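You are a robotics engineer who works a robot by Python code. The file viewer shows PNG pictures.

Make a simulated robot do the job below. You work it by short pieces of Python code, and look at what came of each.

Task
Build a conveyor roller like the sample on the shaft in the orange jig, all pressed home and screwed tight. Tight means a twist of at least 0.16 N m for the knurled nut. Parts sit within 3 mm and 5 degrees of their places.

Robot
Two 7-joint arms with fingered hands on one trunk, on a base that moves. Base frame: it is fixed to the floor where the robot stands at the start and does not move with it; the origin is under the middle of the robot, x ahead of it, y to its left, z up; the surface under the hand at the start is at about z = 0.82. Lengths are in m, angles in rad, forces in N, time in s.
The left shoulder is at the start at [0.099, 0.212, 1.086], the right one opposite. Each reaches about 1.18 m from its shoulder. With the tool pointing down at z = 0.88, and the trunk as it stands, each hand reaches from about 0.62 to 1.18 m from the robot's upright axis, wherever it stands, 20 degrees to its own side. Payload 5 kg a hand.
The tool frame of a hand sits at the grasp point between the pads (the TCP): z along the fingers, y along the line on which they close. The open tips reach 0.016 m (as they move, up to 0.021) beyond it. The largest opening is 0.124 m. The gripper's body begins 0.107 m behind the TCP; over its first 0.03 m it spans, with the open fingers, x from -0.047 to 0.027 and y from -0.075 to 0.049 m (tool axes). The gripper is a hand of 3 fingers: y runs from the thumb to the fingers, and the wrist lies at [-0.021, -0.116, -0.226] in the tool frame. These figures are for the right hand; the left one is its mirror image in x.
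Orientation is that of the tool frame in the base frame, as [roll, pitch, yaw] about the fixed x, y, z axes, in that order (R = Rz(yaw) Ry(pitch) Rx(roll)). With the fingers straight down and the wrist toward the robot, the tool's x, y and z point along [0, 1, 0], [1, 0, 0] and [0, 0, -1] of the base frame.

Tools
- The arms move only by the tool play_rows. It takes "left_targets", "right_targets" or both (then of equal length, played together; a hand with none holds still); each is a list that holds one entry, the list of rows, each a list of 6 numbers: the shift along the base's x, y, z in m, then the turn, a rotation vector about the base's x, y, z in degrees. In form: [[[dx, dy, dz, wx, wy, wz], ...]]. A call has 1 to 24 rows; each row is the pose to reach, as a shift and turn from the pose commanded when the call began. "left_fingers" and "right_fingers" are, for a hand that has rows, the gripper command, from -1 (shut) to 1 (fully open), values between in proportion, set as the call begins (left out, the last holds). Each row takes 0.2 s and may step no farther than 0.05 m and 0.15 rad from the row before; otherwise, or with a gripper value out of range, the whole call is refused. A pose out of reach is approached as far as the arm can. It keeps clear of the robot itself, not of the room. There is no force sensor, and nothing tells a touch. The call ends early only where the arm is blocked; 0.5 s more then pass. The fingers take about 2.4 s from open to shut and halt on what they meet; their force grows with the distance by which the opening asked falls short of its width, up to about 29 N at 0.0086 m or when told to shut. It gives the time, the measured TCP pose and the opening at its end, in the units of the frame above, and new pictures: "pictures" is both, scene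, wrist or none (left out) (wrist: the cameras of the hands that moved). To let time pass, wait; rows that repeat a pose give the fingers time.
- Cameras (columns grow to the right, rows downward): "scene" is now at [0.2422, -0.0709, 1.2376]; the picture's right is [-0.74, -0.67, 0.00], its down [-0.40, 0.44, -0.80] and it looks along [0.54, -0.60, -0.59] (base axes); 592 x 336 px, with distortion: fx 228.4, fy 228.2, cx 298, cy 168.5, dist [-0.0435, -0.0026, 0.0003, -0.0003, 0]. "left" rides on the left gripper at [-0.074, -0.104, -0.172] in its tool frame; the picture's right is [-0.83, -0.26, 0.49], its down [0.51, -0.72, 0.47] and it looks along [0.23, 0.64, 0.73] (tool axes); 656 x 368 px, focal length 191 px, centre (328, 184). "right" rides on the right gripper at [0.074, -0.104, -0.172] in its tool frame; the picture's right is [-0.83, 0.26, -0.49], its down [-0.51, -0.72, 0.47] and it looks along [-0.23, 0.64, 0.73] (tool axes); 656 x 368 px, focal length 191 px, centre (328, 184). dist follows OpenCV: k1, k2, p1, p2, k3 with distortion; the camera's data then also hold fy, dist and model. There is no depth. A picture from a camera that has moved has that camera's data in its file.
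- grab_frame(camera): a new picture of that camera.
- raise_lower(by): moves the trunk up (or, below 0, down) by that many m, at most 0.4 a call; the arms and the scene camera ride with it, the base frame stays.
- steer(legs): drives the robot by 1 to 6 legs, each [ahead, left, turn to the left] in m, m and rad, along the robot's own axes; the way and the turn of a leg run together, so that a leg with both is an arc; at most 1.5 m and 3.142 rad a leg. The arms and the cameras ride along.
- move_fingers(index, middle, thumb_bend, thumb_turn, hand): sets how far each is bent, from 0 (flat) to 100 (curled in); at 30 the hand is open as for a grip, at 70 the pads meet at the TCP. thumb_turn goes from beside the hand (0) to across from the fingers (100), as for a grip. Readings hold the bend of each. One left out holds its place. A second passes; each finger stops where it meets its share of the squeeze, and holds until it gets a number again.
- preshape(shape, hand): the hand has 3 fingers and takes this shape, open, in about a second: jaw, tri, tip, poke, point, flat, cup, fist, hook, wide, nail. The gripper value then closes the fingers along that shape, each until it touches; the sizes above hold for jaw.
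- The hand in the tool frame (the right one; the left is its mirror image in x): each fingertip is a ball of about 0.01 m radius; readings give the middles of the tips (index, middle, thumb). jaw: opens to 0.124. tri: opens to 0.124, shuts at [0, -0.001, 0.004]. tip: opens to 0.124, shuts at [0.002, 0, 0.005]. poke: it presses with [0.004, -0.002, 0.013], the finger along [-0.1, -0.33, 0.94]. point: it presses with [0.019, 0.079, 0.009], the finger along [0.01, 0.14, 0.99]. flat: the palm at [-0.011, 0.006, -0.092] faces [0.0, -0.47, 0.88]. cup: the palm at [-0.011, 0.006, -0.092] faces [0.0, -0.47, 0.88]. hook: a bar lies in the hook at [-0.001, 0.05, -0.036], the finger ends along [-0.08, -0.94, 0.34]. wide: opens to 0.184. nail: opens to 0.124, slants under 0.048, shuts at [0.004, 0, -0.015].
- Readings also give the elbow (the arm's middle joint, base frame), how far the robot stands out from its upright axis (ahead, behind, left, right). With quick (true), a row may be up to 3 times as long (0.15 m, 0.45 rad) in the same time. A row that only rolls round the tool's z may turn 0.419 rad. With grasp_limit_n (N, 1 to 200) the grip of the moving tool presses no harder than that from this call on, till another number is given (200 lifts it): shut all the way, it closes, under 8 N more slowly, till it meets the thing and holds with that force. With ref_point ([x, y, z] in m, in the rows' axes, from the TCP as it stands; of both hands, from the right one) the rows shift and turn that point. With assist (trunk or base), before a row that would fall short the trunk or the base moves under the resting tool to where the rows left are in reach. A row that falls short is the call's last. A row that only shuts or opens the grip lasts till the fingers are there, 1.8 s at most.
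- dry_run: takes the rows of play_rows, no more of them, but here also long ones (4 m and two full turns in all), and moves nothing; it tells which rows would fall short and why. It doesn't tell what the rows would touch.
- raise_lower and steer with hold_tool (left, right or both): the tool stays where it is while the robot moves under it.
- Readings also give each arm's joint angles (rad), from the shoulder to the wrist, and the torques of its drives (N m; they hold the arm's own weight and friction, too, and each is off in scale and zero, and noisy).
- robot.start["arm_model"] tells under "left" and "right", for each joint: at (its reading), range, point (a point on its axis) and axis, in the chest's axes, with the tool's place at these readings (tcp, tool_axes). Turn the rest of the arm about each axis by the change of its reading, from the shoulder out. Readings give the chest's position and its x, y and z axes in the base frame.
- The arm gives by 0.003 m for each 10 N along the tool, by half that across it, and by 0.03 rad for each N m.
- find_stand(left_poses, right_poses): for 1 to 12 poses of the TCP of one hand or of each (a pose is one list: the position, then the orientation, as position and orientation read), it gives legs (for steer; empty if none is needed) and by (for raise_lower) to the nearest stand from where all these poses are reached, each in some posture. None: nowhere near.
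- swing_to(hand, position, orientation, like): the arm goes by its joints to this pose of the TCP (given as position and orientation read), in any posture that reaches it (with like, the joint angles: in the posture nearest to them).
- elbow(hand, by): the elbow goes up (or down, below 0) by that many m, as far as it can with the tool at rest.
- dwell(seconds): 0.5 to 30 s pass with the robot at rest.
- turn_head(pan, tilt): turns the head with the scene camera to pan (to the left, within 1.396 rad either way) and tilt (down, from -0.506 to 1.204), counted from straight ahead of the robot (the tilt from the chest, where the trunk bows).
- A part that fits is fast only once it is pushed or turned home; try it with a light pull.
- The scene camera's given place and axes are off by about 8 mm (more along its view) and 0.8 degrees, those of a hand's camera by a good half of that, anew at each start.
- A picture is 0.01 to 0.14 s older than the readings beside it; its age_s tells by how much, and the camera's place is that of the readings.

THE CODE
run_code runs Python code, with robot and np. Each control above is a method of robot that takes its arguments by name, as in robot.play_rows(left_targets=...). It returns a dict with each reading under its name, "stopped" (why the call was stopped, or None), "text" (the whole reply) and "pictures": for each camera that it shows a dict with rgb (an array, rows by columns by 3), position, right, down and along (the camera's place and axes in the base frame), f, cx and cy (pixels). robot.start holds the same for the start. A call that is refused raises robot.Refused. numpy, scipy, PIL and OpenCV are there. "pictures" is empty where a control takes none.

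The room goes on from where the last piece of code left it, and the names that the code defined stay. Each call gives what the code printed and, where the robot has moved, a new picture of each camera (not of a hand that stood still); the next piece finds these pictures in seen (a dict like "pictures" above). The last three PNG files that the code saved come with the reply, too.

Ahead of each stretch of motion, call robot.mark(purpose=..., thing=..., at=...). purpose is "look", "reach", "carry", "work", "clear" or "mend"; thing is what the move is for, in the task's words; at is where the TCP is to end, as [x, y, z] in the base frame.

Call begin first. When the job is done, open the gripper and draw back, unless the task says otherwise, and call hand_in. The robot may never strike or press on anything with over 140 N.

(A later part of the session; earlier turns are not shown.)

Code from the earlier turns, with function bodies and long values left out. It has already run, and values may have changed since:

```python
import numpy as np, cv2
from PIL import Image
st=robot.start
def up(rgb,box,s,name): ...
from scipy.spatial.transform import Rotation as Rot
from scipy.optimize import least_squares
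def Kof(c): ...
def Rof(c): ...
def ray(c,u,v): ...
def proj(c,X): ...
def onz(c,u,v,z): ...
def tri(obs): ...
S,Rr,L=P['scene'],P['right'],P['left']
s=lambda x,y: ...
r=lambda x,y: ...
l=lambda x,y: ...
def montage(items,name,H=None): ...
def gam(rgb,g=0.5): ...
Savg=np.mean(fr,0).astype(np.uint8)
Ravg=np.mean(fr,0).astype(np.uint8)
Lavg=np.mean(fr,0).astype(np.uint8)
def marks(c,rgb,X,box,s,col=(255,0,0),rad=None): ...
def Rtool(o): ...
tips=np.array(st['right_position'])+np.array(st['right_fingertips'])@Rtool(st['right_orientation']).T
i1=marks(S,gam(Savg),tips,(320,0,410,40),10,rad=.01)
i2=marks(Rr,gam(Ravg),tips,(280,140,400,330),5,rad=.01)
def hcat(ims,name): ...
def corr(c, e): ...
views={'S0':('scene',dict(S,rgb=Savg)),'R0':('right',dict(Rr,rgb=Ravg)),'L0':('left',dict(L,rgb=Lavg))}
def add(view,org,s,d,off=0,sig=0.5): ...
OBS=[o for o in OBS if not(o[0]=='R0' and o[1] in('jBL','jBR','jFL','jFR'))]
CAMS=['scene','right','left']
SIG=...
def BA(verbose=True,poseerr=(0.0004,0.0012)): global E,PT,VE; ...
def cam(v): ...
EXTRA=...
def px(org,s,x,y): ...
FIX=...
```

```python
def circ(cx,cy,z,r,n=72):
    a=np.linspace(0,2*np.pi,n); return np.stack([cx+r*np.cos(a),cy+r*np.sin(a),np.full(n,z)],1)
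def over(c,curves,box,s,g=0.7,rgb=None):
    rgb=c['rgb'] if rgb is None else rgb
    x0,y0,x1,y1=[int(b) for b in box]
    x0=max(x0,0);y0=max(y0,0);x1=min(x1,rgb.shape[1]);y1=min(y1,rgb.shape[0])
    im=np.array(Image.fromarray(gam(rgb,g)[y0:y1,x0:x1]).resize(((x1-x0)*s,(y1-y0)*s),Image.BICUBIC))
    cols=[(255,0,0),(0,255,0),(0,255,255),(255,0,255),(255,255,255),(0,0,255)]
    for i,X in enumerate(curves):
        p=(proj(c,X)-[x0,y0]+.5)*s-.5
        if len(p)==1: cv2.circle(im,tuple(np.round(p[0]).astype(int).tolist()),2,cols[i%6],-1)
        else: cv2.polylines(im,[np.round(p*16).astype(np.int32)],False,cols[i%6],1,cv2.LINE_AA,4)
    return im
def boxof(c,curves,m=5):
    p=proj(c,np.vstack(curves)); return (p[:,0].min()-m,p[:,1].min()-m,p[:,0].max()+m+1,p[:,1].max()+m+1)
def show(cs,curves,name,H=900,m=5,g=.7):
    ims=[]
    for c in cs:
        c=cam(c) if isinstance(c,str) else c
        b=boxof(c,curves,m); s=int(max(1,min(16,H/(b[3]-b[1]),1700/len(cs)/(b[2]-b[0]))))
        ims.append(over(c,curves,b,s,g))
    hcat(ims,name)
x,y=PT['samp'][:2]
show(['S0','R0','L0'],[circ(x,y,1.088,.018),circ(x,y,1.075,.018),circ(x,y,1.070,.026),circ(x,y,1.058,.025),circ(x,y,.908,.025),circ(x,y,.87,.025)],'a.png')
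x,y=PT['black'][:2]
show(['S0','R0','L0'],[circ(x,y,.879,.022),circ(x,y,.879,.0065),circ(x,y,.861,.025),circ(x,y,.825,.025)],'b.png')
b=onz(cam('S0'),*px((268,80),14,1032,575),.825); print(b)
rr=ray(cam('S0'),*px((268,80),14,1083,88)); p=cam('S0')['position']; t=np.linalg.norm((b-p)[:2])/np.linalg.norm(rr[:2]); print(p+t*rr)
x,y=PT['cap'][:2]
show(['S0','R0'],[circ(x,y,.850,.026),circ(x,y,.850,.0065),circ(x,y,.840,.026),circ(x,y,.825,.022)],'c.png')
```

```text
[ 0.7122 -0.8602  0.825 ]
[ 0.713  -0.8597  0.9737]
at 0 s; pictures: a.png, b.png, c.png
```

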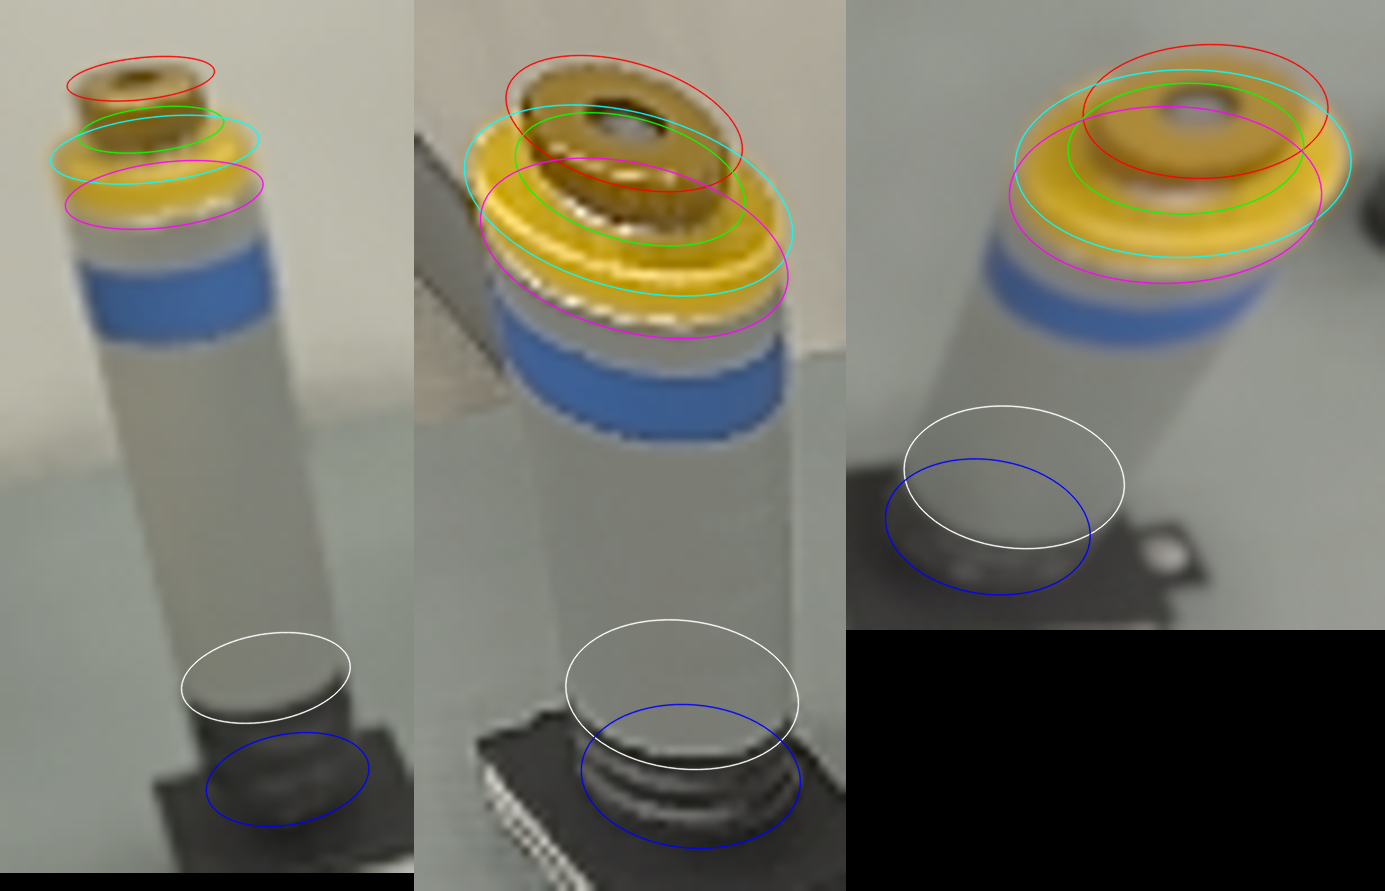

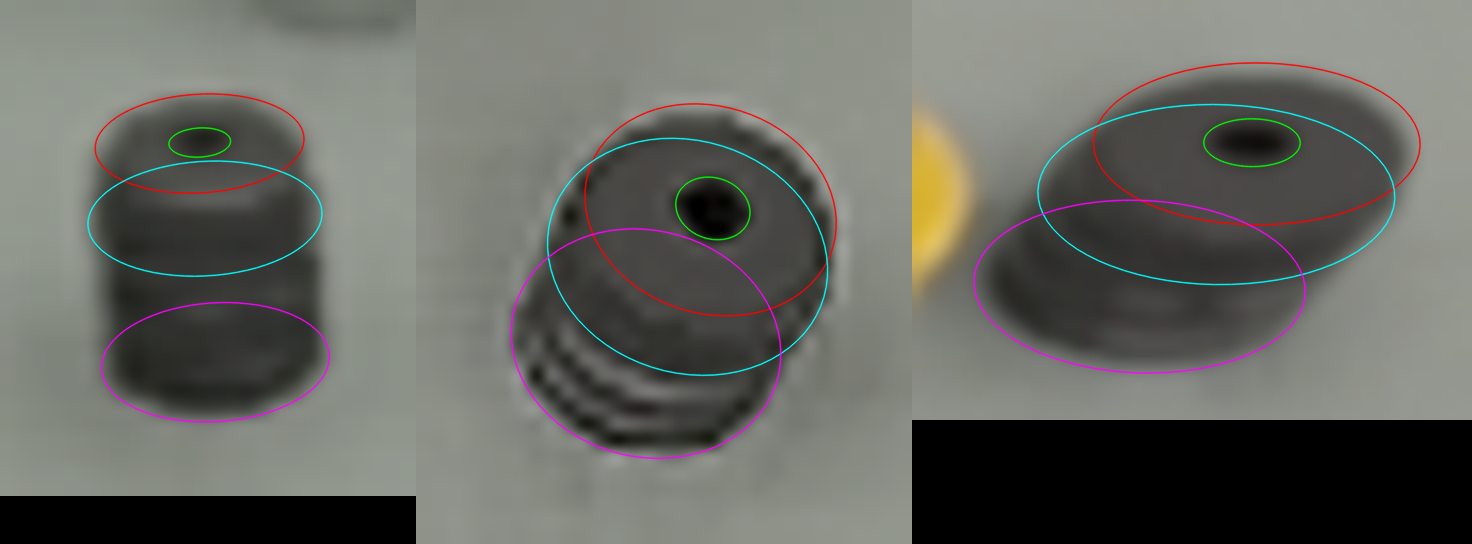

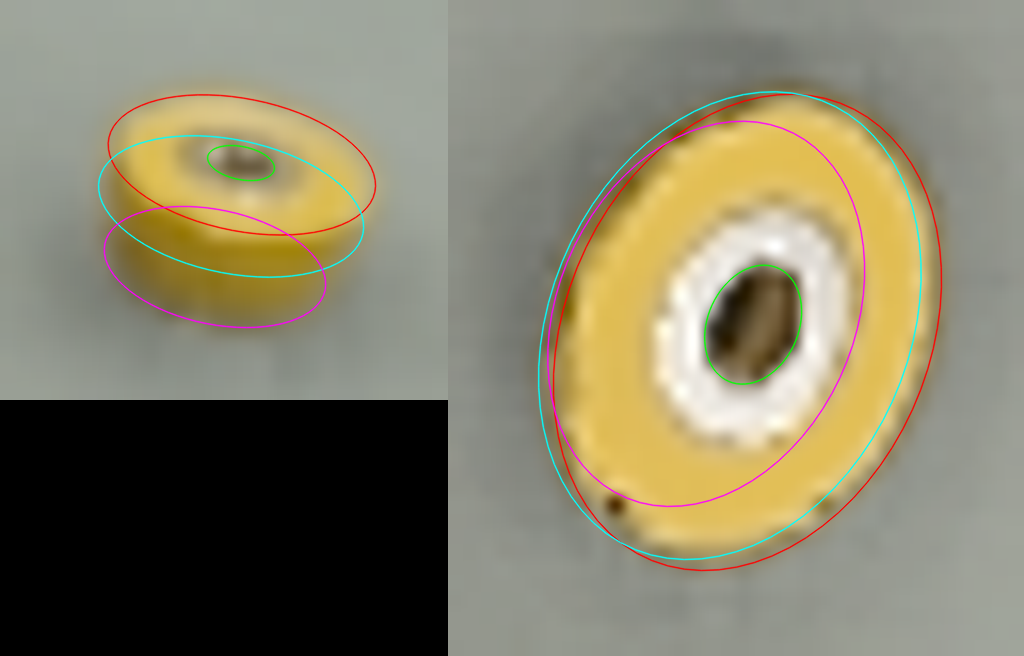

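```python
AM=st['arm_model']
def fk(q,side='right',full=False):
    m=AM[side]; R=np.eye(3); t=np.zeros(3); pts=[];axs=[]
    for i in range(7):
        a=np.array(m['axis'][i],float); a/=np.linalg.norm(a); p=np.array(m['point'][i])
        pts.append(R@p+t); axs.append(R@a)
        Ri=Rot.from_rotvec(a*(q[i]-m['at'][i])).as_matrix()
        t=R@(p-Ri@p)+t; R=R@Ri
    T=np.array(m['tool_axes']).T; u,_,vt=np.linalg.svd(T); T=u@vt
    out=(R@np.array(m['tcp'])+t,R@T)
    return out+(np.array(pts),np.array(axs)) if full else out
def chest(rd):
    A=np.array(rd['chest axes']).T; u,_,vt=np.linalg.svd(A); return np.array(rd['chest position']),u@vt
cp,cR=chest(st)
p,R=fk(st['right_joint angles']); print(cp+cR@p, Rot.from_matrix(cR@R).as_euler('xyz'))
p,R=fk(st['right_joint angles']); print(cp+cR.T@p)
```

```text
[ 0.5474 -0.6314  1.2147] [ 3.141  -0.0002  1.5704]
[ 0.1136 -0.6314  1.5773]
at 0 s; pictures: none, as the robot has not moved
```

```python
def Rgrip(yaw,tilt=0):
    # yaw (deg): direction of tool y in the base; tilt (deg): +x side up
    R0=np.array([[0,1,0],[1,0,0],[0,0,-1.]]).T
    return Rot.from_euler('z',yaw,degrees=True).as_matrix()@R0@Rot.from_euler('y',tilt,degrees=True).as_matrix()
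print(Rgrip(0,35))
def ik(p,R,q0,side='right',cp=cp,cR=cR,w=0.02):
    rg=np.array(AM[side]['range']); mid=rg.mean(1); hw=(rg[:,1]-rg[:,0])/2
    pc=cR.T@(np.array(p)-cp); Rc=cR.T@R
    def res(q):
        a,B=fk(q,side)
        return np.concatenate([(a-pc)*100,Rot.from_matrix(B@Rc.T).as_rotvec()*30,w*((q-mid)/hw)**3*10])
    s=least_squares(res,np.clip(q0,rg[:,0]+1e-3,rg[:,1]-1e-3),bounds=(rg[:,0],rg[:,1]),max_nfev=60)
    r=res(s.x); return s.x,np.linalg.norm(r[:3])/100,np.linalg.norm(r[3:6])/30,np.min(np.minimum(s.x-rg[:,0],rg[:,1]-s.x))
q0=np.array(st['right_joint angles'])
def scan(name,p,tilt=0,yaws=range(-120,121,20),dz=0,side='right',q0=q0):
    out={}
    for seq in ([y for y in yaws if y>=0],[y for y in yaws if y<0][::-1]):
        q=q0
        for y in seq:
            q,e1,e2,mg=ik(p,Rgrip(y,tilt),q,side,cp=cp+[0,0,dz])
            out[y]=('%.2f'%mg if e1<.002 and e2<.01 else ' -- ')
    print('%-14s'%name,' '.join(out[y] for y in yaws))
print(' '*14,' '.join('%4d'%y for y in range(-120,121,20)))
for dz in (0,0.15):
    print('trunk',dz)
    scan('black t35',[.758,-.517,.855],35,dz=dz)
    scan('shaft hi t35',[.527,-.4745,1.13],35,dz=dz)
    scan('shaft lo t35',[.527,-.4745,.90],35,dz=dz)
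    scan('blue',[.712,-.86,.955],0,dz=dz)
    scan('shaft tube hi',[.527,-.4745,1.235],0,dz=dz)
    scan('shaft nut',[.527,-.4745,1.085],0,dz=dz)
    scan('cap',[.446,-.703,.848],0,dz=dz)
    scan('nut',[.664,-.1585,.838],0,dz=dz)
```

```text
[[ 0.      1.      0.    ]
 [ 0.8192  0.      0.5736]
 [ 0.5736  0.     -0.8192]]
               -120 -100  -80  -60  -40  -20    0   20   40   60   80  100  120
trunk 0
black t35      0.00 0.20 0.47 0.50 0.60 0.76 0.89 0.67 0.44 0.20 0.00  --   -- 
shaft hi t35    --   --  0.04 0.11 0.22 0.36 0.51 0.50 0.41 0.26 0.10 0.00 0.00
shaft lo t35    --   --   --   --  0.08 0.23 0.40 0.56 0.57 0.39 0.33 0.25 0.19
blue           0.39 0.49 0.60 0.70 0.78 0.80 0.71 0.56 0.30  --   --   --   -- 
shaft tube hi  0.02 0.12 0.23 0.33 0.43 0.47 0.53 0.60 0.52 0.40 0.27 0.14 0.00
shaft nut      0.19 0.26 0.29 0.24 0.22 0.24 0.30 0.39 0.48 0.45 0.44 0.32 0.20
cap            0.00 0.09 0.27 0.32 0.35 0.43 0.53 0.64 0.56 0.43 0.29 0.15 0.02
nut             --   --  0.00 0.05 0.14 0.24 0.24 0.27 0.34 0.42 0.41 0.36 0.28
trunk 0.15
black t35      0.36 0.47 0.55 0.60 0.70 0.86 0.95 0.72 0.50 0.25 0.00  --   -- 
shaft hi t35    --   --   --   --  0.09 0.24 0.41 0.57 0.51 0.36 0.27 0.16 0.09
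shaft lo t35   0.12 0.03 0.01 0.05 0.16 0.31 0.47 0.62 0.66 0.52 0.37 0.22 0.12
blue           0.29 0.43 0.61 0.81 0.95 0.97 0.88 0.72 0.36  --   --   --   -- 
shaft tube hi  0.19 0.26 0.29 0.24 0.22 0.24 0.30 0.39 0.48 0.45 0.44 0.32 0.20
shaft nut      0.20 0.25 0.16 0.11 0.09 0.12 0.18 0.27 0.37 0.48 0.52 0.48 0.37
cap            0.19 0.30 0.40 0.39 0.42 0.49 0.59 0.70 0.73 0.61 0.49 0.39 0.31
nut             --   --  0.19 0.21 0.28 0.33 0.32 0.35 0.42 0.51 0.62 0.73 0.64
at 0 s; pictures: none, as the robot has not moved
```

```python
from scipy.spatial.transform import Slerp
from scipy.interpolate import CubicSpline, PchipInterpolator
CMD={'p':np.array(st['right_position'],float),'R':Rgrip(0,0)}
LAST={'r':st}
def path(wps,v=0.04,w=0.11,n=None,ease=True):
    # wps: list of (p,R); smooth path from the commanded pose through them
    Ps=[CMD['p']]+[np.array(a[0],float) for a in wps]; Rs=[CMD['R']]+[a[1] for a in wps]
    d=[max(np.linalg.norm(Ps[i+1]-Ps[i])/v,np.linalg.norm(Rot.from_matrix(Rs[i+1]@Rs[i].T).as_rotvec())/w,1e-3) for i in range(len(wps))]
    T=np.concatenate([[0],np.cumsum(d)])
    f=PchipInterpolator(T,np.array(Ps)); sl=Slerp(T,Rot.from_matrix(np.array(Rs)))
    if n is None: n=int(np.ceil(T[-1]))+(2 if ease else 0)
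    sp=np.ones(n)
    if ease and n>=5: sp[0]=.4; sp[1]=.8; sp[-1]=.3; sp[-2]=.7
    t=np.clip(np.cumsum(sp)/sp.sum()*T[-1],0,T[-1])
    return [(f(x),sl(x).as_matrix()) for x in t]
def torows(poses): return [list(map(float,np.concatenate([p-CMD['p'],np.degrees(Rot.from_matrix(R@CMD['R'].T).as_rotvec())]))) for p,R in poses]
def gv(wd): return float(np.clip(2*wd/0.124-1,-1,1))
def rep(r):
    p=np.array(r['right_position']); R=Rtool(r['right_orientation'])
    print('t',r['time'],'stopped',r['stopped'],'pos',p,'err mm',np.round((p-CMD['p'])*1000,1),'rot err deg',np.round(np.degrees(Rot.from_matrix(R@CMD['R'].T).as_rotvec()),2),'w',r['right_gripper_width'])
    print('  tips',r['right_fingertips'],'bend',r['right_bend']); print('  q',r['right_joint angles'],'tau',r['right_joint torques'],'elbow',r['right_elbow'],'chest',r['chest position'])
LOG=[]
def play(poses,fingers=None,pictures='both',quiet=False,**kw):
    assert len(poses)<=24,len(poses)
    a=dict(right_targets=[torows(poses)],pictures=pictures,**kw)
    if fingers is not None: a['right_fingers']=fingers
    r=robot.play_rows(**a)
    CMD['p'],CMD['R']=np.array(poses[-1][0]),poses[-1][1]; LAST['r']=r; LOG.append((CMD['p'].copy(),CMD['R'].copy(),r))
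    if r['stopped']: print('STOPPED',r['text'])
    if not quiet: rep(r)
    return r
def dry(poses):
    r=robot.dry_run(right_targets=[torows(poses)]); print(r['text'][:600]); return r
def snap(name,which=('right','scene'),n=4):
    for w_ in which:
        fr=[robot.grab_frame(camera=w_)['pictures'][w_] for i in range(n)]
        c=dict(fr[-1]); c['rgb']=np.mean([f['rgb'].astype(float) for f in fr],0).round().astype(np.uint8); c['rd']=LAST['r']
        views[w_[0].upper()+name]=(w_,c)
R1=Rgrip(0,33)
G1=np.array([.758,-.5205,.866])
pre=G1-R1[:,2]*0.085
ps=path([(pre+[-.03,-.025,.07],R1),(pre,R1)])
print(len(ps)); dry(ps)
robot.mark(purpose='reach',thing='black pulley head',at=G1.tolist())
r=play(ps,gv(0.085)); snap('1')
```

```text
11
every row is in reach
right fingertips at the last pose, as now bent (base frame): [[0.83, -0.556, 0.939], [0.831, -0.576, 0.924], [0.687, -0.564, 0.935]]
t 2.6 stopped None pos [ 0.7586 -0.5641  0.9362] err mm [ 0.6  2.7 -1.1] rot err deg [0.23 0.12 0.09] w 0.0853
  tips [[0.0076, 0.0521, 0.0048], [-0.0155, 0.052, 0.0042], [0.0004, -0.0531, 0.0024]] bend [42.0, 43.0, 43.0, 99.0]
  q [-0.021, 1.822, 0.482, 1.452, 2.45, -0.799, -0.12] tau [37.14, 21.07, 23.81, -9.76, 0.88, 0.32, 0.52] elbow [0.2097, -0.6732, 1.1736] chest [0.0827, -0.0001, 1.0992]
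at 3 s; pictures: scene, right
```

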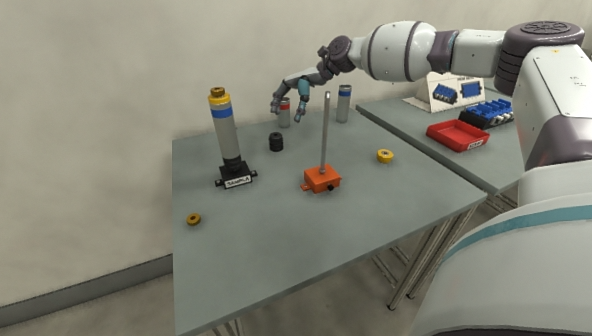

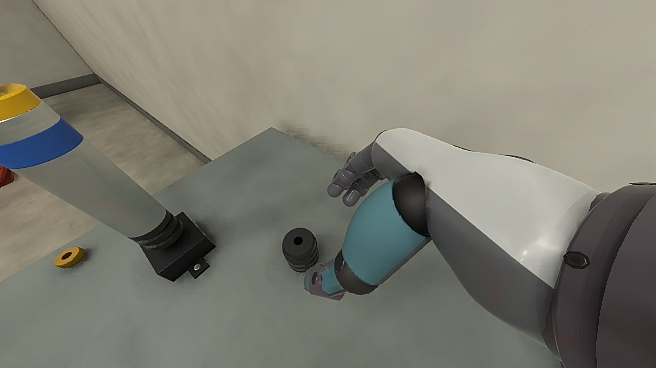

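```python
g=robot.grab_frame(camera='right'); print(g.keys()); print(g['text'])
print(r['pictures']['right']['position'],views['R1'][1]['position'],g['pictures']['right']['position'],seen['right']['position'])
snap('1')
R1c=views['R1'][1]
montage([(gam(R1c['rgb'],.55),(274,220,326,280),14),(gam(R1c['rgb'],.6),(130,200,222,290),9)],'a.png')
montage([(R1c['rgb'],(48,238,94,276),12),(R1c['rgb'],(255,115,295,145),12),(gam(R1c['rgb']),(320,145,380,215),10)],'b.png')
montage([(gam(views['S1'][1]['rgb']),(262,85,322,135),14)],'c.png')
```

```text
dict_keys(['stopped', 'text', 'taken', 'pictures'])
taken
[ 0.6558 -0.5974  1.1209] [ 0.6558 -0.5974  1.1209] [ 0.6558 -0.5974  1.1209] [ 0.6558 -0.5974  1.1209]
at 3 s; pictures: a.png, b.png, c.png
```

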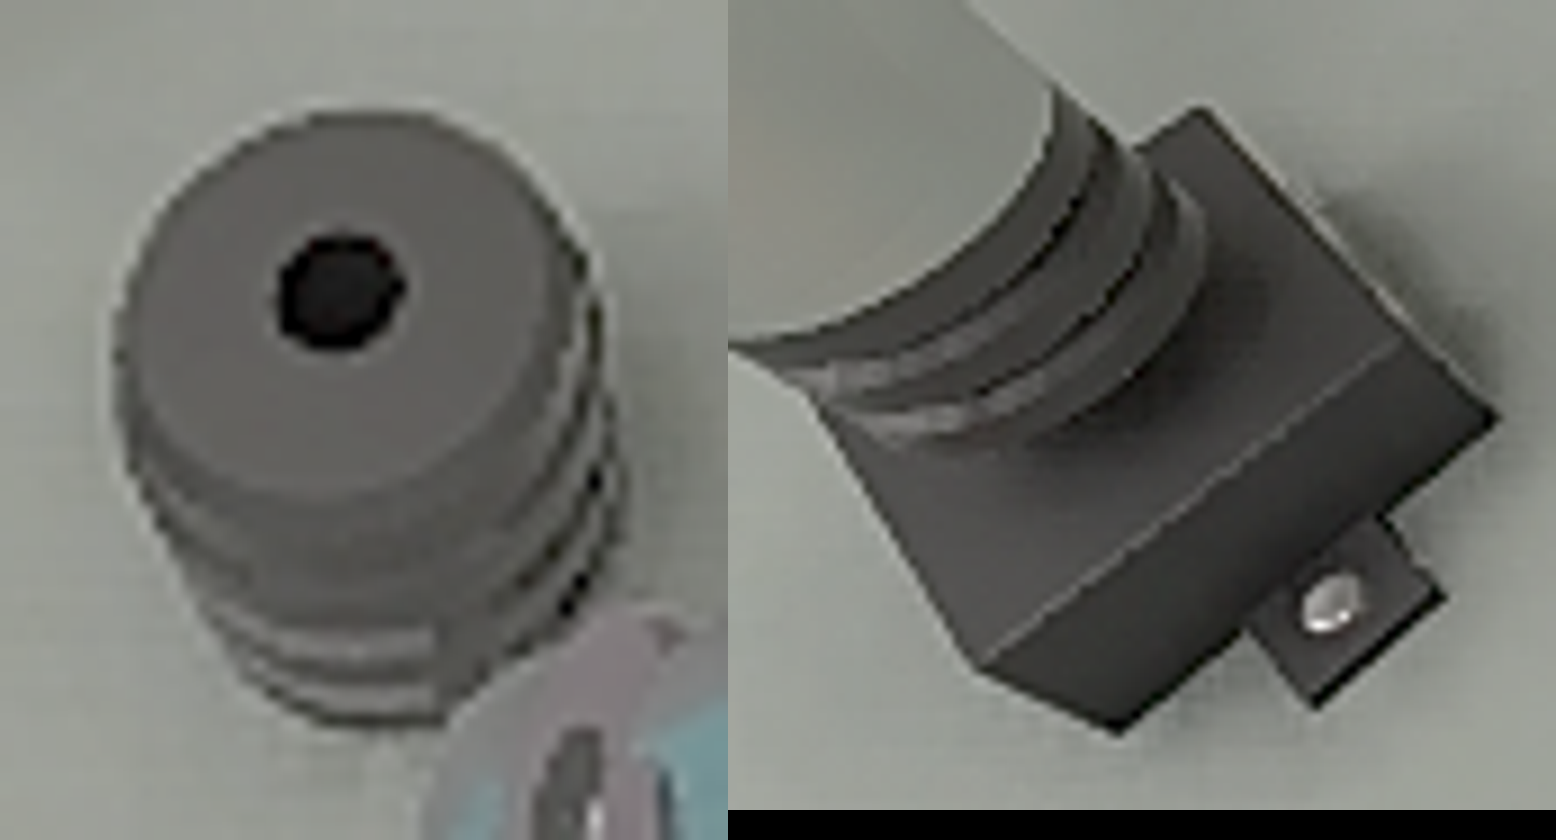

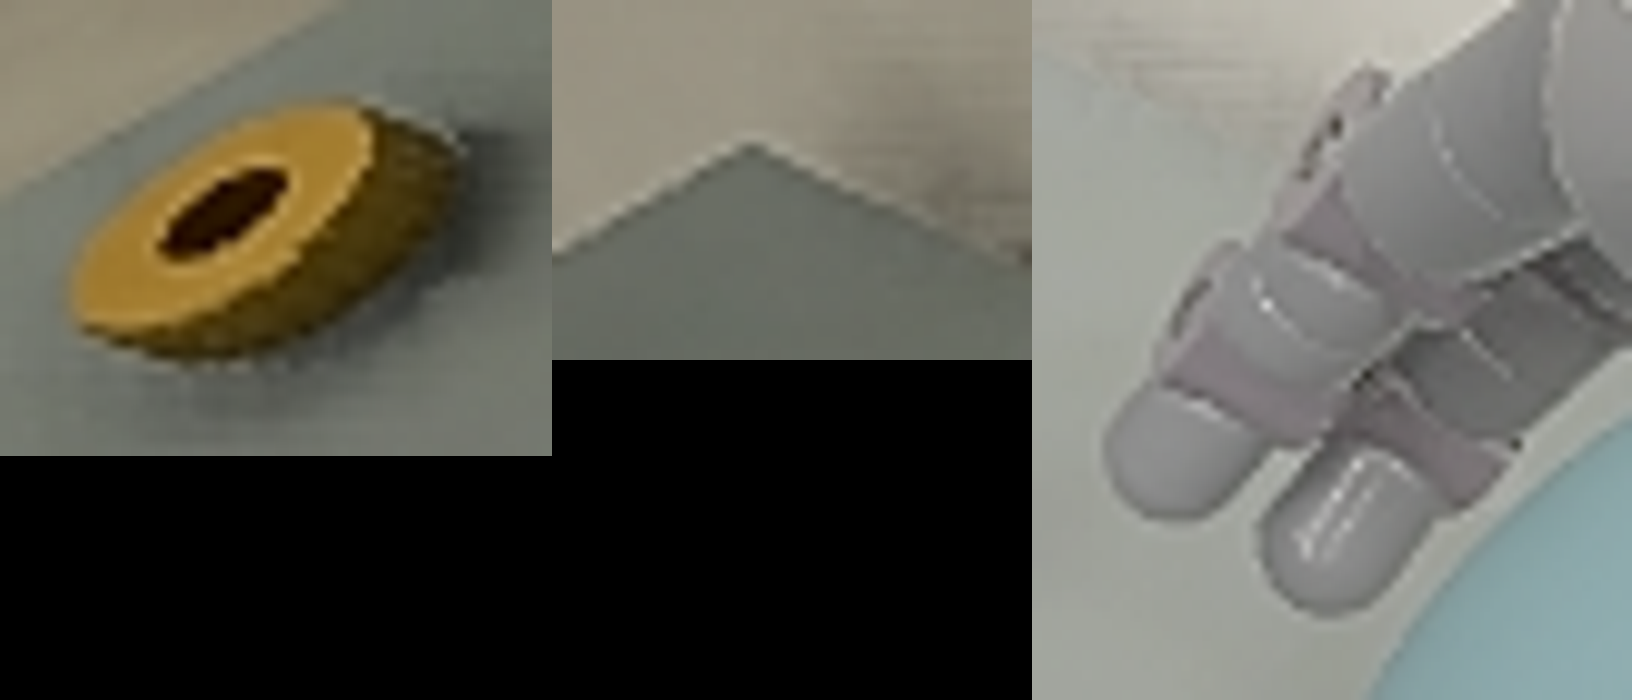

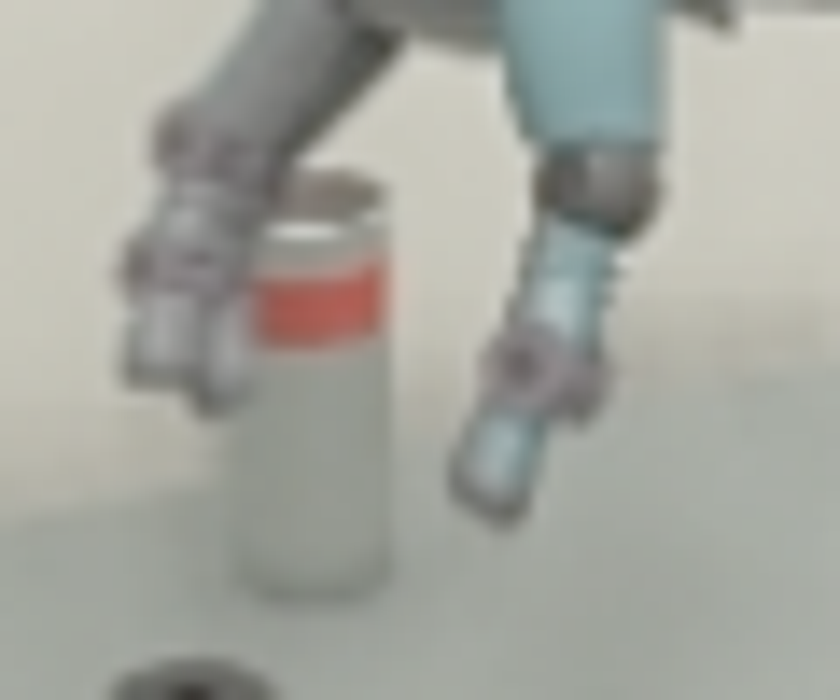

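```python
def toolinfo(v):
    c=views[v][1]; rd=c['rd']
    p=np.array(rd['right_position']); R=Rtool(rd['right_orientation'])
    a,B=fk(rd['right_joint angles']); c0,C0=chest(rd)
    print(v,'cam in tool',R.T@(c['position']-p),'axes',(R.T@c['along']),(R.T@c['right']),'| fk-read mm',np.round((c0+C0@a-p)*1000,1),np.round(np.degrees(Rot.from_matrix(C0@B@R.T).as_rotvec()),2))
views['R0'][1]['rd']=st; views['S0'][1]['rd']=st
toolinfo('R0'); toolinfo('R1')
print(views['S1'][1]['position'],views['S1'][1]['along'],S['position'],S['along'])
add('R1',(274,220),14,{'black':(340,292)},sig=.3)
add('R1',(130,200),9,{'ssR':(1331,603),'sBR':(1406,340),'sFRb':(1118,737),'sBL':(1200,104),'sFR':(976,668),'sBRb':(1500,418),'tabF':(1316,708),'tabB':(1446,594)},728,sig=.4)
add('R0',(152,135),14,{'sFR':(1015,548),'sBRb':(1398,488),'tabF':(1242,670),'tabB':(1360,618)},672)
add('R1',(48,238),12,{'nut':(222,215)},sig=.4)
add('R1',(255,115),12,{'corner':(752,141)},552,sig=.4)
def tipsof(v):
    rd=views[v][1]['rd']; return np.array(rd['right_position'])+np.array(rd['right_fingertips'])@Rtool(rd['right_orientation']).T
t1=tipsof('R1')
FIX+=[('R1',t1[0],*px((320,145),10,1178-1032,450),1.0),('R1',t1[1],*px((320,145),10,1332-1032,543),1.0)]
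BA()
```

```text
R0 cam in tool [ 0.0759 -0.1019 -0.1713] axes [-0.2309  0.6404  0.7326] [-0.8316  0.2611 -0.4903] | fk-read mm [0.6 1.3 0.8] [ 0.01 -0.07 -0.03]
R1 cam in tool [ 0.0734 -0.1033 -0.1725] axes [-0.2329  0.6412  0.7311] [-0.829   0.2621 -0.494 ] | fk-read mm [ 0.2 -0.7  0.6] [-0.06 -0.02 -0.03]
[ 0.2425 -0.071   1.2375] [ 0.5406 -0.5954 -0.5943] [ 0.2422 -0.0709  1.2376] [ 0.5408 -0.5954 -0.5941]
scene [-0.004  -0.0005 -0.0145 -0.0046 -0.0017  0.0043] +- [0.0028 0.0031 0.0027 0.0046 0.004  0.0035]
right [-0.0018 -0.001   0.0029  0.0008  0.0095 -0.0018] +- [0.0011 0.001  0.0021 0.0027 0.0032 0.0034]
left [ 0.0007  0.0038  0.0054 -0.0068 -0.0035  0.0028] +- [0.0024 0.0025 0.003  0.0044 0.0042 0.0037]
black [ 0.7593 -0.5166  0.8773] [0.0015 0.001  0.0023]
cap [ 0.446  -0.7028  0.8493] [0.0018 0.0022 0.0033]
collar [ 0.527  -0.4735  0.8684] [0.0015 0.0014 0.0027]
corner [ 1.0984 -0.2942  0.8237] [0.0032 0.0024 0.0022]
jBL [ 0.5736 -0.4513  0.8568] [0.0017 0.0017 0.0023]
jBR [ 0.5428 -0.5238  0.857 ] [0.0017 0.0017 0.0023]
jFL [ 0.5106 -0.4249  0.8571] [0.0017 0.0017 0.0023]
jFR [ 0.4802 -0.497   0.8567] [0.0017 0.0017 0.0023]
jsL [ 0.5468 -0.4264  0.8306] [0.0017 0.0017 0.0022]
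nut [ 0.6641 -0.1572  0.8362] [0.0018 0.0021 0.0023]
red [ 0.8616 -0.6592  0.9382] [0.0026 0.0022 0.0029]
sBL [ 0.7694 -0.2987  0.8565] [0.0016 0.0019 0.0021]
sBR [ 0.7382 -0.3702  0.8567] [0.0015 0.0018 0.0022]
sBRb [ 0.7395 -0.369   0.8222] [0.0017 0.0026 0.0035]
sFR [ 0.677  -0.3412  0.8547] [0.0015 0.0021 0.0025]
sFRb [ 0.6768 -0.3433  0.8236] [0.0016 0.0018 0.0022]
samp [ 0.7231 -0.3215  1.0875] [0.0017 0.0015 0.0017]
shaft [ 0.5272 -0.4736  1.0844] [0.0015 0.0013 0.0018]
ssL [ 0.7429 -0.274   0.8307] [0.0023 0.0021 0.0023]
ssR [ 0.702  -0.3687  0.8307] [0.0015 0.0016 0.0022]
tabB [ 0.7095 -0.3818  0.8243] [0.0016 0.0023 0.0034]
tabF [ 0.6884 -0.3734  0.8249] [0.0016 0.0022 0.0031]
fix S0 [0.1297 0.165 ]
fix S0 [0.6783 0.1478]
fix S0 [0.0532 0.1755]
fix R0 [ 0.3603 -0.0114]
fix R0 [0.3829 1.0806]
fix R1 [-0.3118 -0.4565]
fix R1 [-0.8173 -0.8897]
cost 14.945503270876056 57
at 3 s; pictures: none, as the robot has not moved
```

```python
MP=np.array([.074,-.104,-.172])
_m=[]
for v in ('R0','R1'):
    c=views[v][1]; R=Rtool(c['rd']['right_orientation']); _m.append(R.T@Rof(c).T)
u,_,vt=np.linalg.svd(sum(_m)); MR=u@vt   # columns: right, down, along in tool
def best(rd,c=None):
    p1=np.array(rd['right_position']); Ra=Rtool(rd['right_orientation'])
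    a,B=fk(rd['right_joint angles']); c0,C0=chest(rd); p2=c0+C0@a; Rb=C0@B
    Rs=[Ra,Rb]
    if c is not None: Rs.append(Rof(c).T@MR.T)
    u,_,vt=np.linalg.svd(sum(Rs)); R=u@vt
    ps=[p1,p2]
    if c is not None: ps.append(np.array(c['position'])-R@MP)
    return np.mean(ps,0),R
def refit(v):
    c=views[v][1]
    if 'raw' not in c: c['raw']={k:c[k] for k in('position','right','down','along')}
    p,R=best(c['rd'],c['raw']); c['tp'],c['tR']=p,R
    c['position']=p+R@MP; c['right'],c['down'],c['along']=(R@MR).T
_snap=snap
def snap(name,which=('right','scene'),n=4):
    _snap(name,which,n)
    if 'right' in which:
        refit('R'+name); c=views['R'+name][1]
        print('best tool',c['tp'],'-cmd mm',np.round((c['tp']-CMD['p'])*1000,1),'rot',np.round(np.degrees(Rot.from_matrix(c['tR']@CMD['R'].T).as_rotvec()),2))
refit('R0'); refit('R1')
print(views['R0'][1]['tp'],views['R1'][1]['tp'],views['R1'][1]['tp']-CMD['p'])
BA(False); print(PT['black'],PT['shaft'],E['right'])
x,y,z=PT['black']
show(['R1'],[circ(x,y,z,.020),circ(x,y,z,.006),circ(x,y,z-.003,.0225),circ(x,y,z-.015,.024),circ(x,y,z-.055,.024)],'a.png')
off=views['R1'][1]['tp']-CMD['p']
G1=np.array([x,y-.0004,.857])
ps=path([(G1-off*np.array([1,.7,.5]),R1)],v=.025)
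robot.mark(purpose='reach',thing='black pulley head',at=G1.tolist())
r=play(ps,pictures='wrist'); snap('2')
```

```text
[ 0.5477 -0.6316  1.2139] [ 0.7589 -0.5646  0.9364] [ 0.0009  0.0021 -0.0009]
[ 0.7591 -0.5161  0.8778] [ 0.527  -0.4737  1.0846] [-0.0013 -0.0012  0.0033  0.0021  0.0071 -0.0012]
t 4.2 stopped None pos [ 0.7605 -0.5157  0.8569] err mm [ 2.3  2.3 -0.5] rot err deg [ 0.23 -0.12  0.05] w 0.0853
  tips [[0.0076, 0.0521, 0.0048], [-0.0155, 0.052, 0.0042], [-0.0004, -0.0529, 0.0033]] bend [42.0, 43.0, 43.0, 99.0]
  q [-0.15, 1.829, 0.482, 1.56, 2.461, -0.609, -0.134] tau [37.02, 17.85, 23.03, -9.44, 0.64, 0.47, 0.67] elbow [0.2167, -0.6741, 1.1619] chest [0.0825, -0.0, 1.0992]
best tool [ 0.7598 -0.5154  0.8576] -cmd mm [1.6 2.6 0.1] rot [ 0.22 -0.1   0.04]
at 4 s; pictures: scene, right, a.png
```

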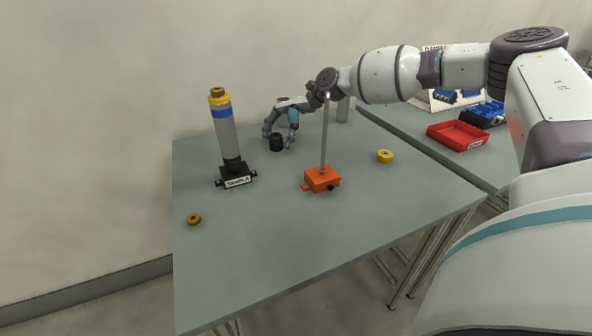

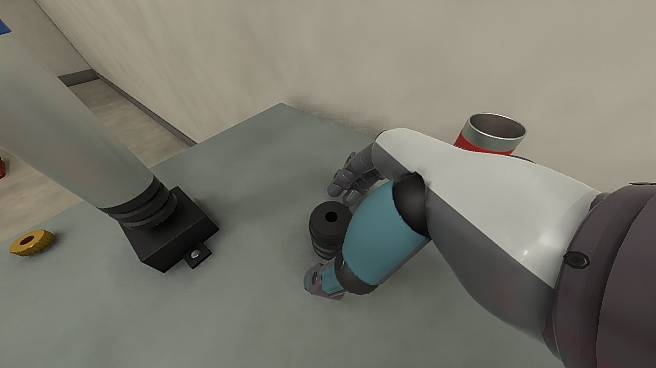

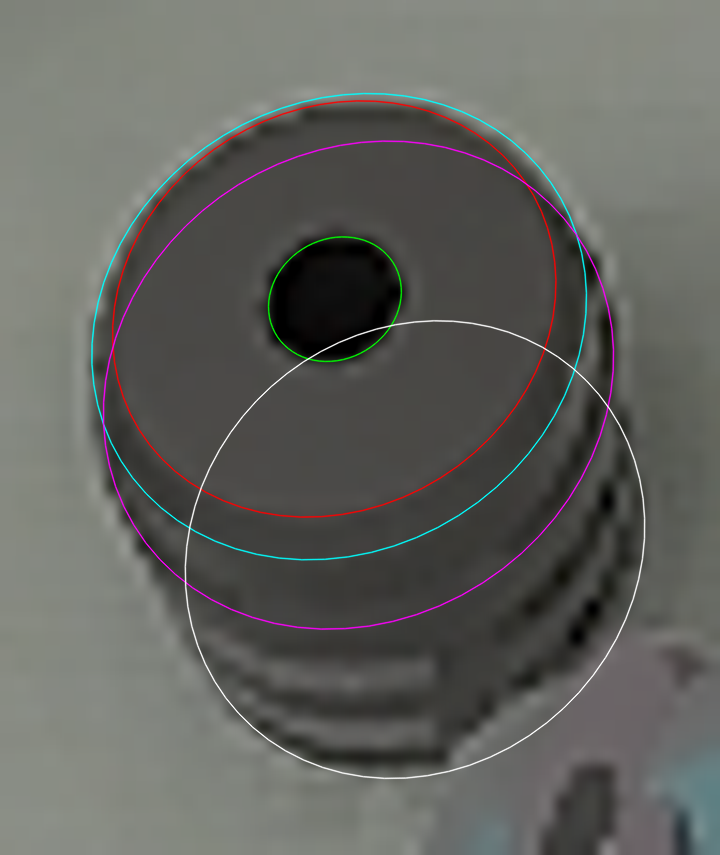

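```python
CMD['p']=CMD['p']+np.array([.0011,.0018,-.0003])
def darkcentroid(rgb,u,v,rad,ring=1.6):
    g=rgb.astype(float).mean(2); yy,xx=np.mgrid[:g.shape[0],:g.shape[1]]
    for it in range(3):
        d=np.hypot(xx-u,yy-v); bg=np.median(g[(d>rad)&(d<rad*ring)]); lo=np.percentile(g[d<rad*.5],50)
        w=np.clip((bg-g)/(bg-lo),0,1)*(d<rad); w[w<.2]=0
        u,v=(w*xx).sum()/w.sum(),(w*yy).sum()/w.sum()
    return u,v,np.sqrt(w.sum()/np.pi)
c=views['R2'][1]
u,v,rad=darkcentroid(c['rgb'],331,216,8); print(u,v,rad,proj(cam('R2'),PT['black']))
print(darkcentroid(views['R1'][1]['rgb'],298,240,6.5),[o for o in OBS if o[:2]==('R1','black')])
OBS.append(('R2','black',u,v,.25))
montage([(gam(c['rgb'],.6),(120,178,226,280),9),(c['rgb'],(4,222,60,264),10)],'a.png')
montage([(c['rgb'],(265,90,305,120),12),(c['rgb'],(455,105,535,160),10)],'b.png')
```

```text
330.8696396215019 216.46003623917858 5.680337020532713 [[331.5478 216.2009]]
(np.float64(297.7374562427071), np.float64(240.47914235705946), np.float64(4.375302074459835)) [('R1', 'black', 297.82142857142856, 240.39285714285714, 0.3)]
at 4 s; pictures: a.png, b.png
```

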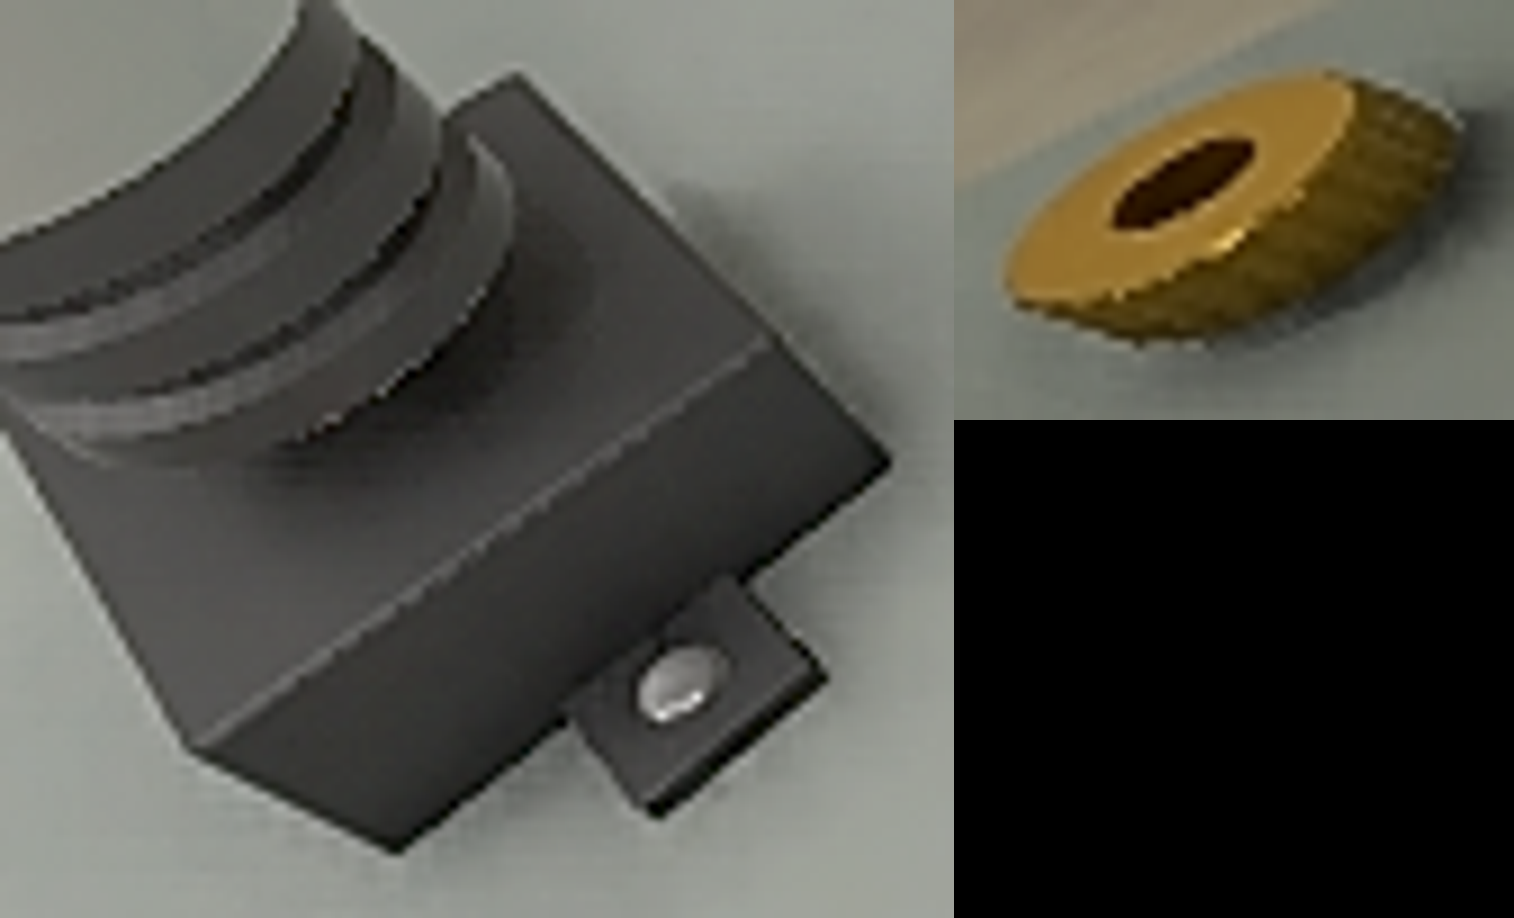

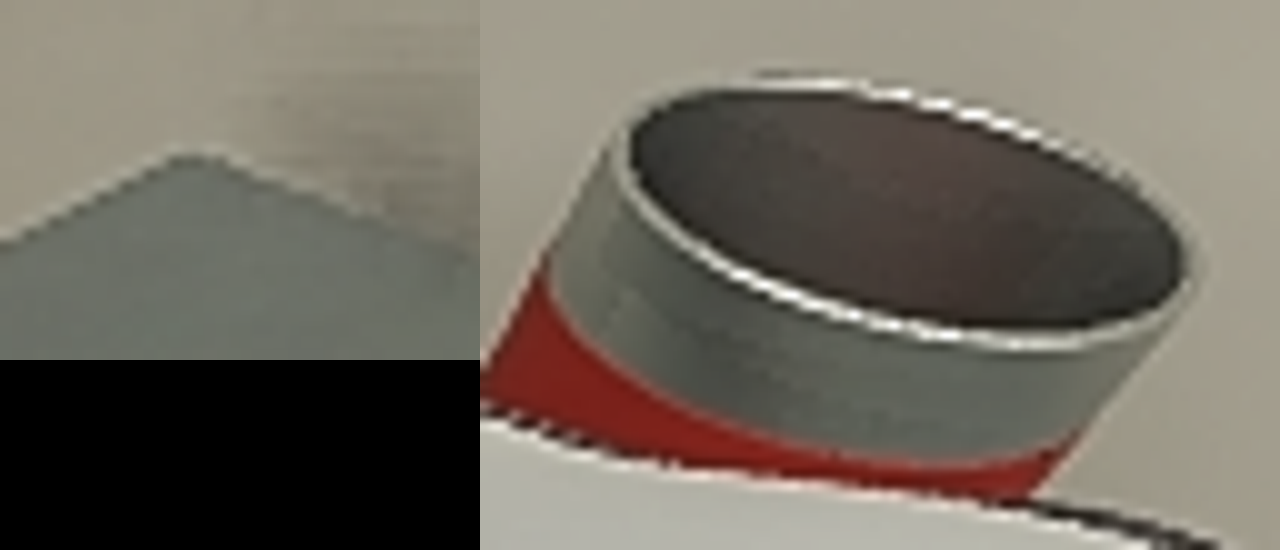

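```python
add('R2',(120,178),9,{'ssR':(682,683),'sBR':(772,336),'sFRb':(397,856),'sBL':(518,70),'sFR':(190,747),'sBRb':(893,462),'tabF':(657,820),'tabB':(829,679)},sig=.4)
add('R2',(4,222),10,{'nut':(1183,184)},954,sig=.4)
add('R2',(265,90),12,{'corner':(192,146)},sig=.4)
add('R2',(455,105),10,{'red':(893,202)},480,sig=.8)
BA()
print('head - tcp',PT['black']-views['R2'][1]['tp'])
```

```text
scene [-0.0026 -0.0009 -0.0184 -0.0076 -0.0047  0.0048] +- [0.0028 0.0031 0.002  0.0043 0.0039 0.0033]
right [-0.0016 -0.0012  0.0014  0.0024  0.0076 -0.0013] +- [0.001  0.0009 0.0018 0.0024 0.0028 0.0031]
left [-0.0002  0.0043  0.0036 -0.0085 -0.0075  0.003 ] +- [0.0023 0.0025 0.0029 0.0041 0.0042 0.0037]
black [ 0.7598 -0.515   0.8752] [0.0014 0.0008 0.0018]
cap [ 0.445  -0.7032  0.8474] [0.0017 0.0022 0.0032]
collar [ 0.5259 -0.4725  0.8676] [0.0013 0.0012 0.0025]
corner [ 1.101  -0.2907  0.8232] [0.0028 0.0019 0.0019]
jBL [ 0.5729 -0.4498  0.8559] [0.0016 0.0015 0.0021]
jBR [ 0.542  -0.5228  0.856 ] [0.0016 0.0015 0.0021]
jFL [ 0.5095 -0.4235  0.8562] [0.0015 0.0015 0.0022]
jFR [ 0.479  -0.496   0.8558] [0.0015 0.0016 0.0022]
jsL [ 0.5459 -0.4248  0.8297] [0.0015 0.0015 0.002 ]
nut [ 0.6632 -0.154   0.8365] [0.0015 0.0015 0.002 ]
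red [ 0.8634 -0.6582  0.9361] [0.0025 0.0016 0.0021]
sBL [ 0.7698 -0.2961  0.8564] [0.0015 0.0014 0.0019]
sBR [ 0.7382 -0.3679  0.8568] [0.0014 0.0014 0.0019]
sBRb [ 0.7393 -0.3669  0.8221] [0.0016 0.0023 0.0031]
sFR [ 0.6765 -0.3394  0.8557] [0.0013 0.0018 0.0022]
sFRb [ 0.6761 -0.3411  0.8231] [0.0014 0.0013 0.0019]
samp [ 0.7226 -0.3194  1.0883] [0.0016 0.0011 0.0016]
shaft [ 0.526  -0.4726  1.0846] [0.0013 0.0011 0.0018]
ssL [ 0.743  -0.2713  0.8299] [0.0022 0.0017 0.002 ]
ssR [ 0.702  -0.3664  0.8298] [0.0014 0.0012 0.0019]
tabB [ 0.709  -0.3797  0.8234] [0.0015 0.0021 0.0031]
tabF [ 0.6878 -0.3714  0.8245] [0.0014 0.002  0.0028]
fix S0 [-0.3181  0.2754]
fix S0 [0.5795 0.1992]
fix S0 [-0.0489  0.2725]
fix R0 [-0.0012  0.0071]
fix R0 [-0.1021  1.0154]
fix R1 [ 0.0674 -0.1759]
fix R1 [-0.5216 -0.6837]
cost 17.96379864678555 69
head - tcp [0.0001 0.0004 0.0177]
at 4 s; pictures: none, as the robot has not moved
```

```python
r=play([(CMD['p'],CMD['R'])],-1,grasp_limit_n=14); snap('3')
c=views['R3'][1]
print(darkcentroid(c['rgb'],331,216,8))
montage([(gam(views['R2'][1]['rgb'],.55),(290,170,380,290),7),(gam(c['rgb'],.55),(290,170,380,290),7)],'a.png')
montage([(gam(views['S2'][1]['rgb'],.55),(255,110,305,160),14),(gam(views['S3'][1]['rgb'],.55),(255,110,305,160),14)],'b.png')
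```

```text
t 6.3 stopped None pos [ 0.7604 -0.5161  0.8568] err mm [ 1.1  0.1 -0.3] rot err deg [ 0.17 -0.03 -0.06] w 0.0429
  tips [[0.0077, 0.03, 0.0055], [-0.0149, 0.0284, 0.0045], [-0.0002, -0.034, 0.0031]] bend [57.0, 57.0, 55.0, 100.0]
  q [-0.15, 1.829, 0.482, 1.56, 2.461, -0.609, -0.134] tau [36.4, 18.22, 23.3, -8.88, 0.96, 0.47, 0.48] elbow [0.2167, -0.6741, 1.1619] chest [0.0824, -0.0, 1.0992]
best tool [ 0.7597 -0.5156  0.8575] -cmd mm [0.3 0.5 0.4] rot [ 0.2  -0.06 -0.01]
(np.float64(329.5930719451846), np.float64(219.06842405786065), np.float64(5.842141314882224))
at 6 s; pictures: scene, right, a.png, b.png
```

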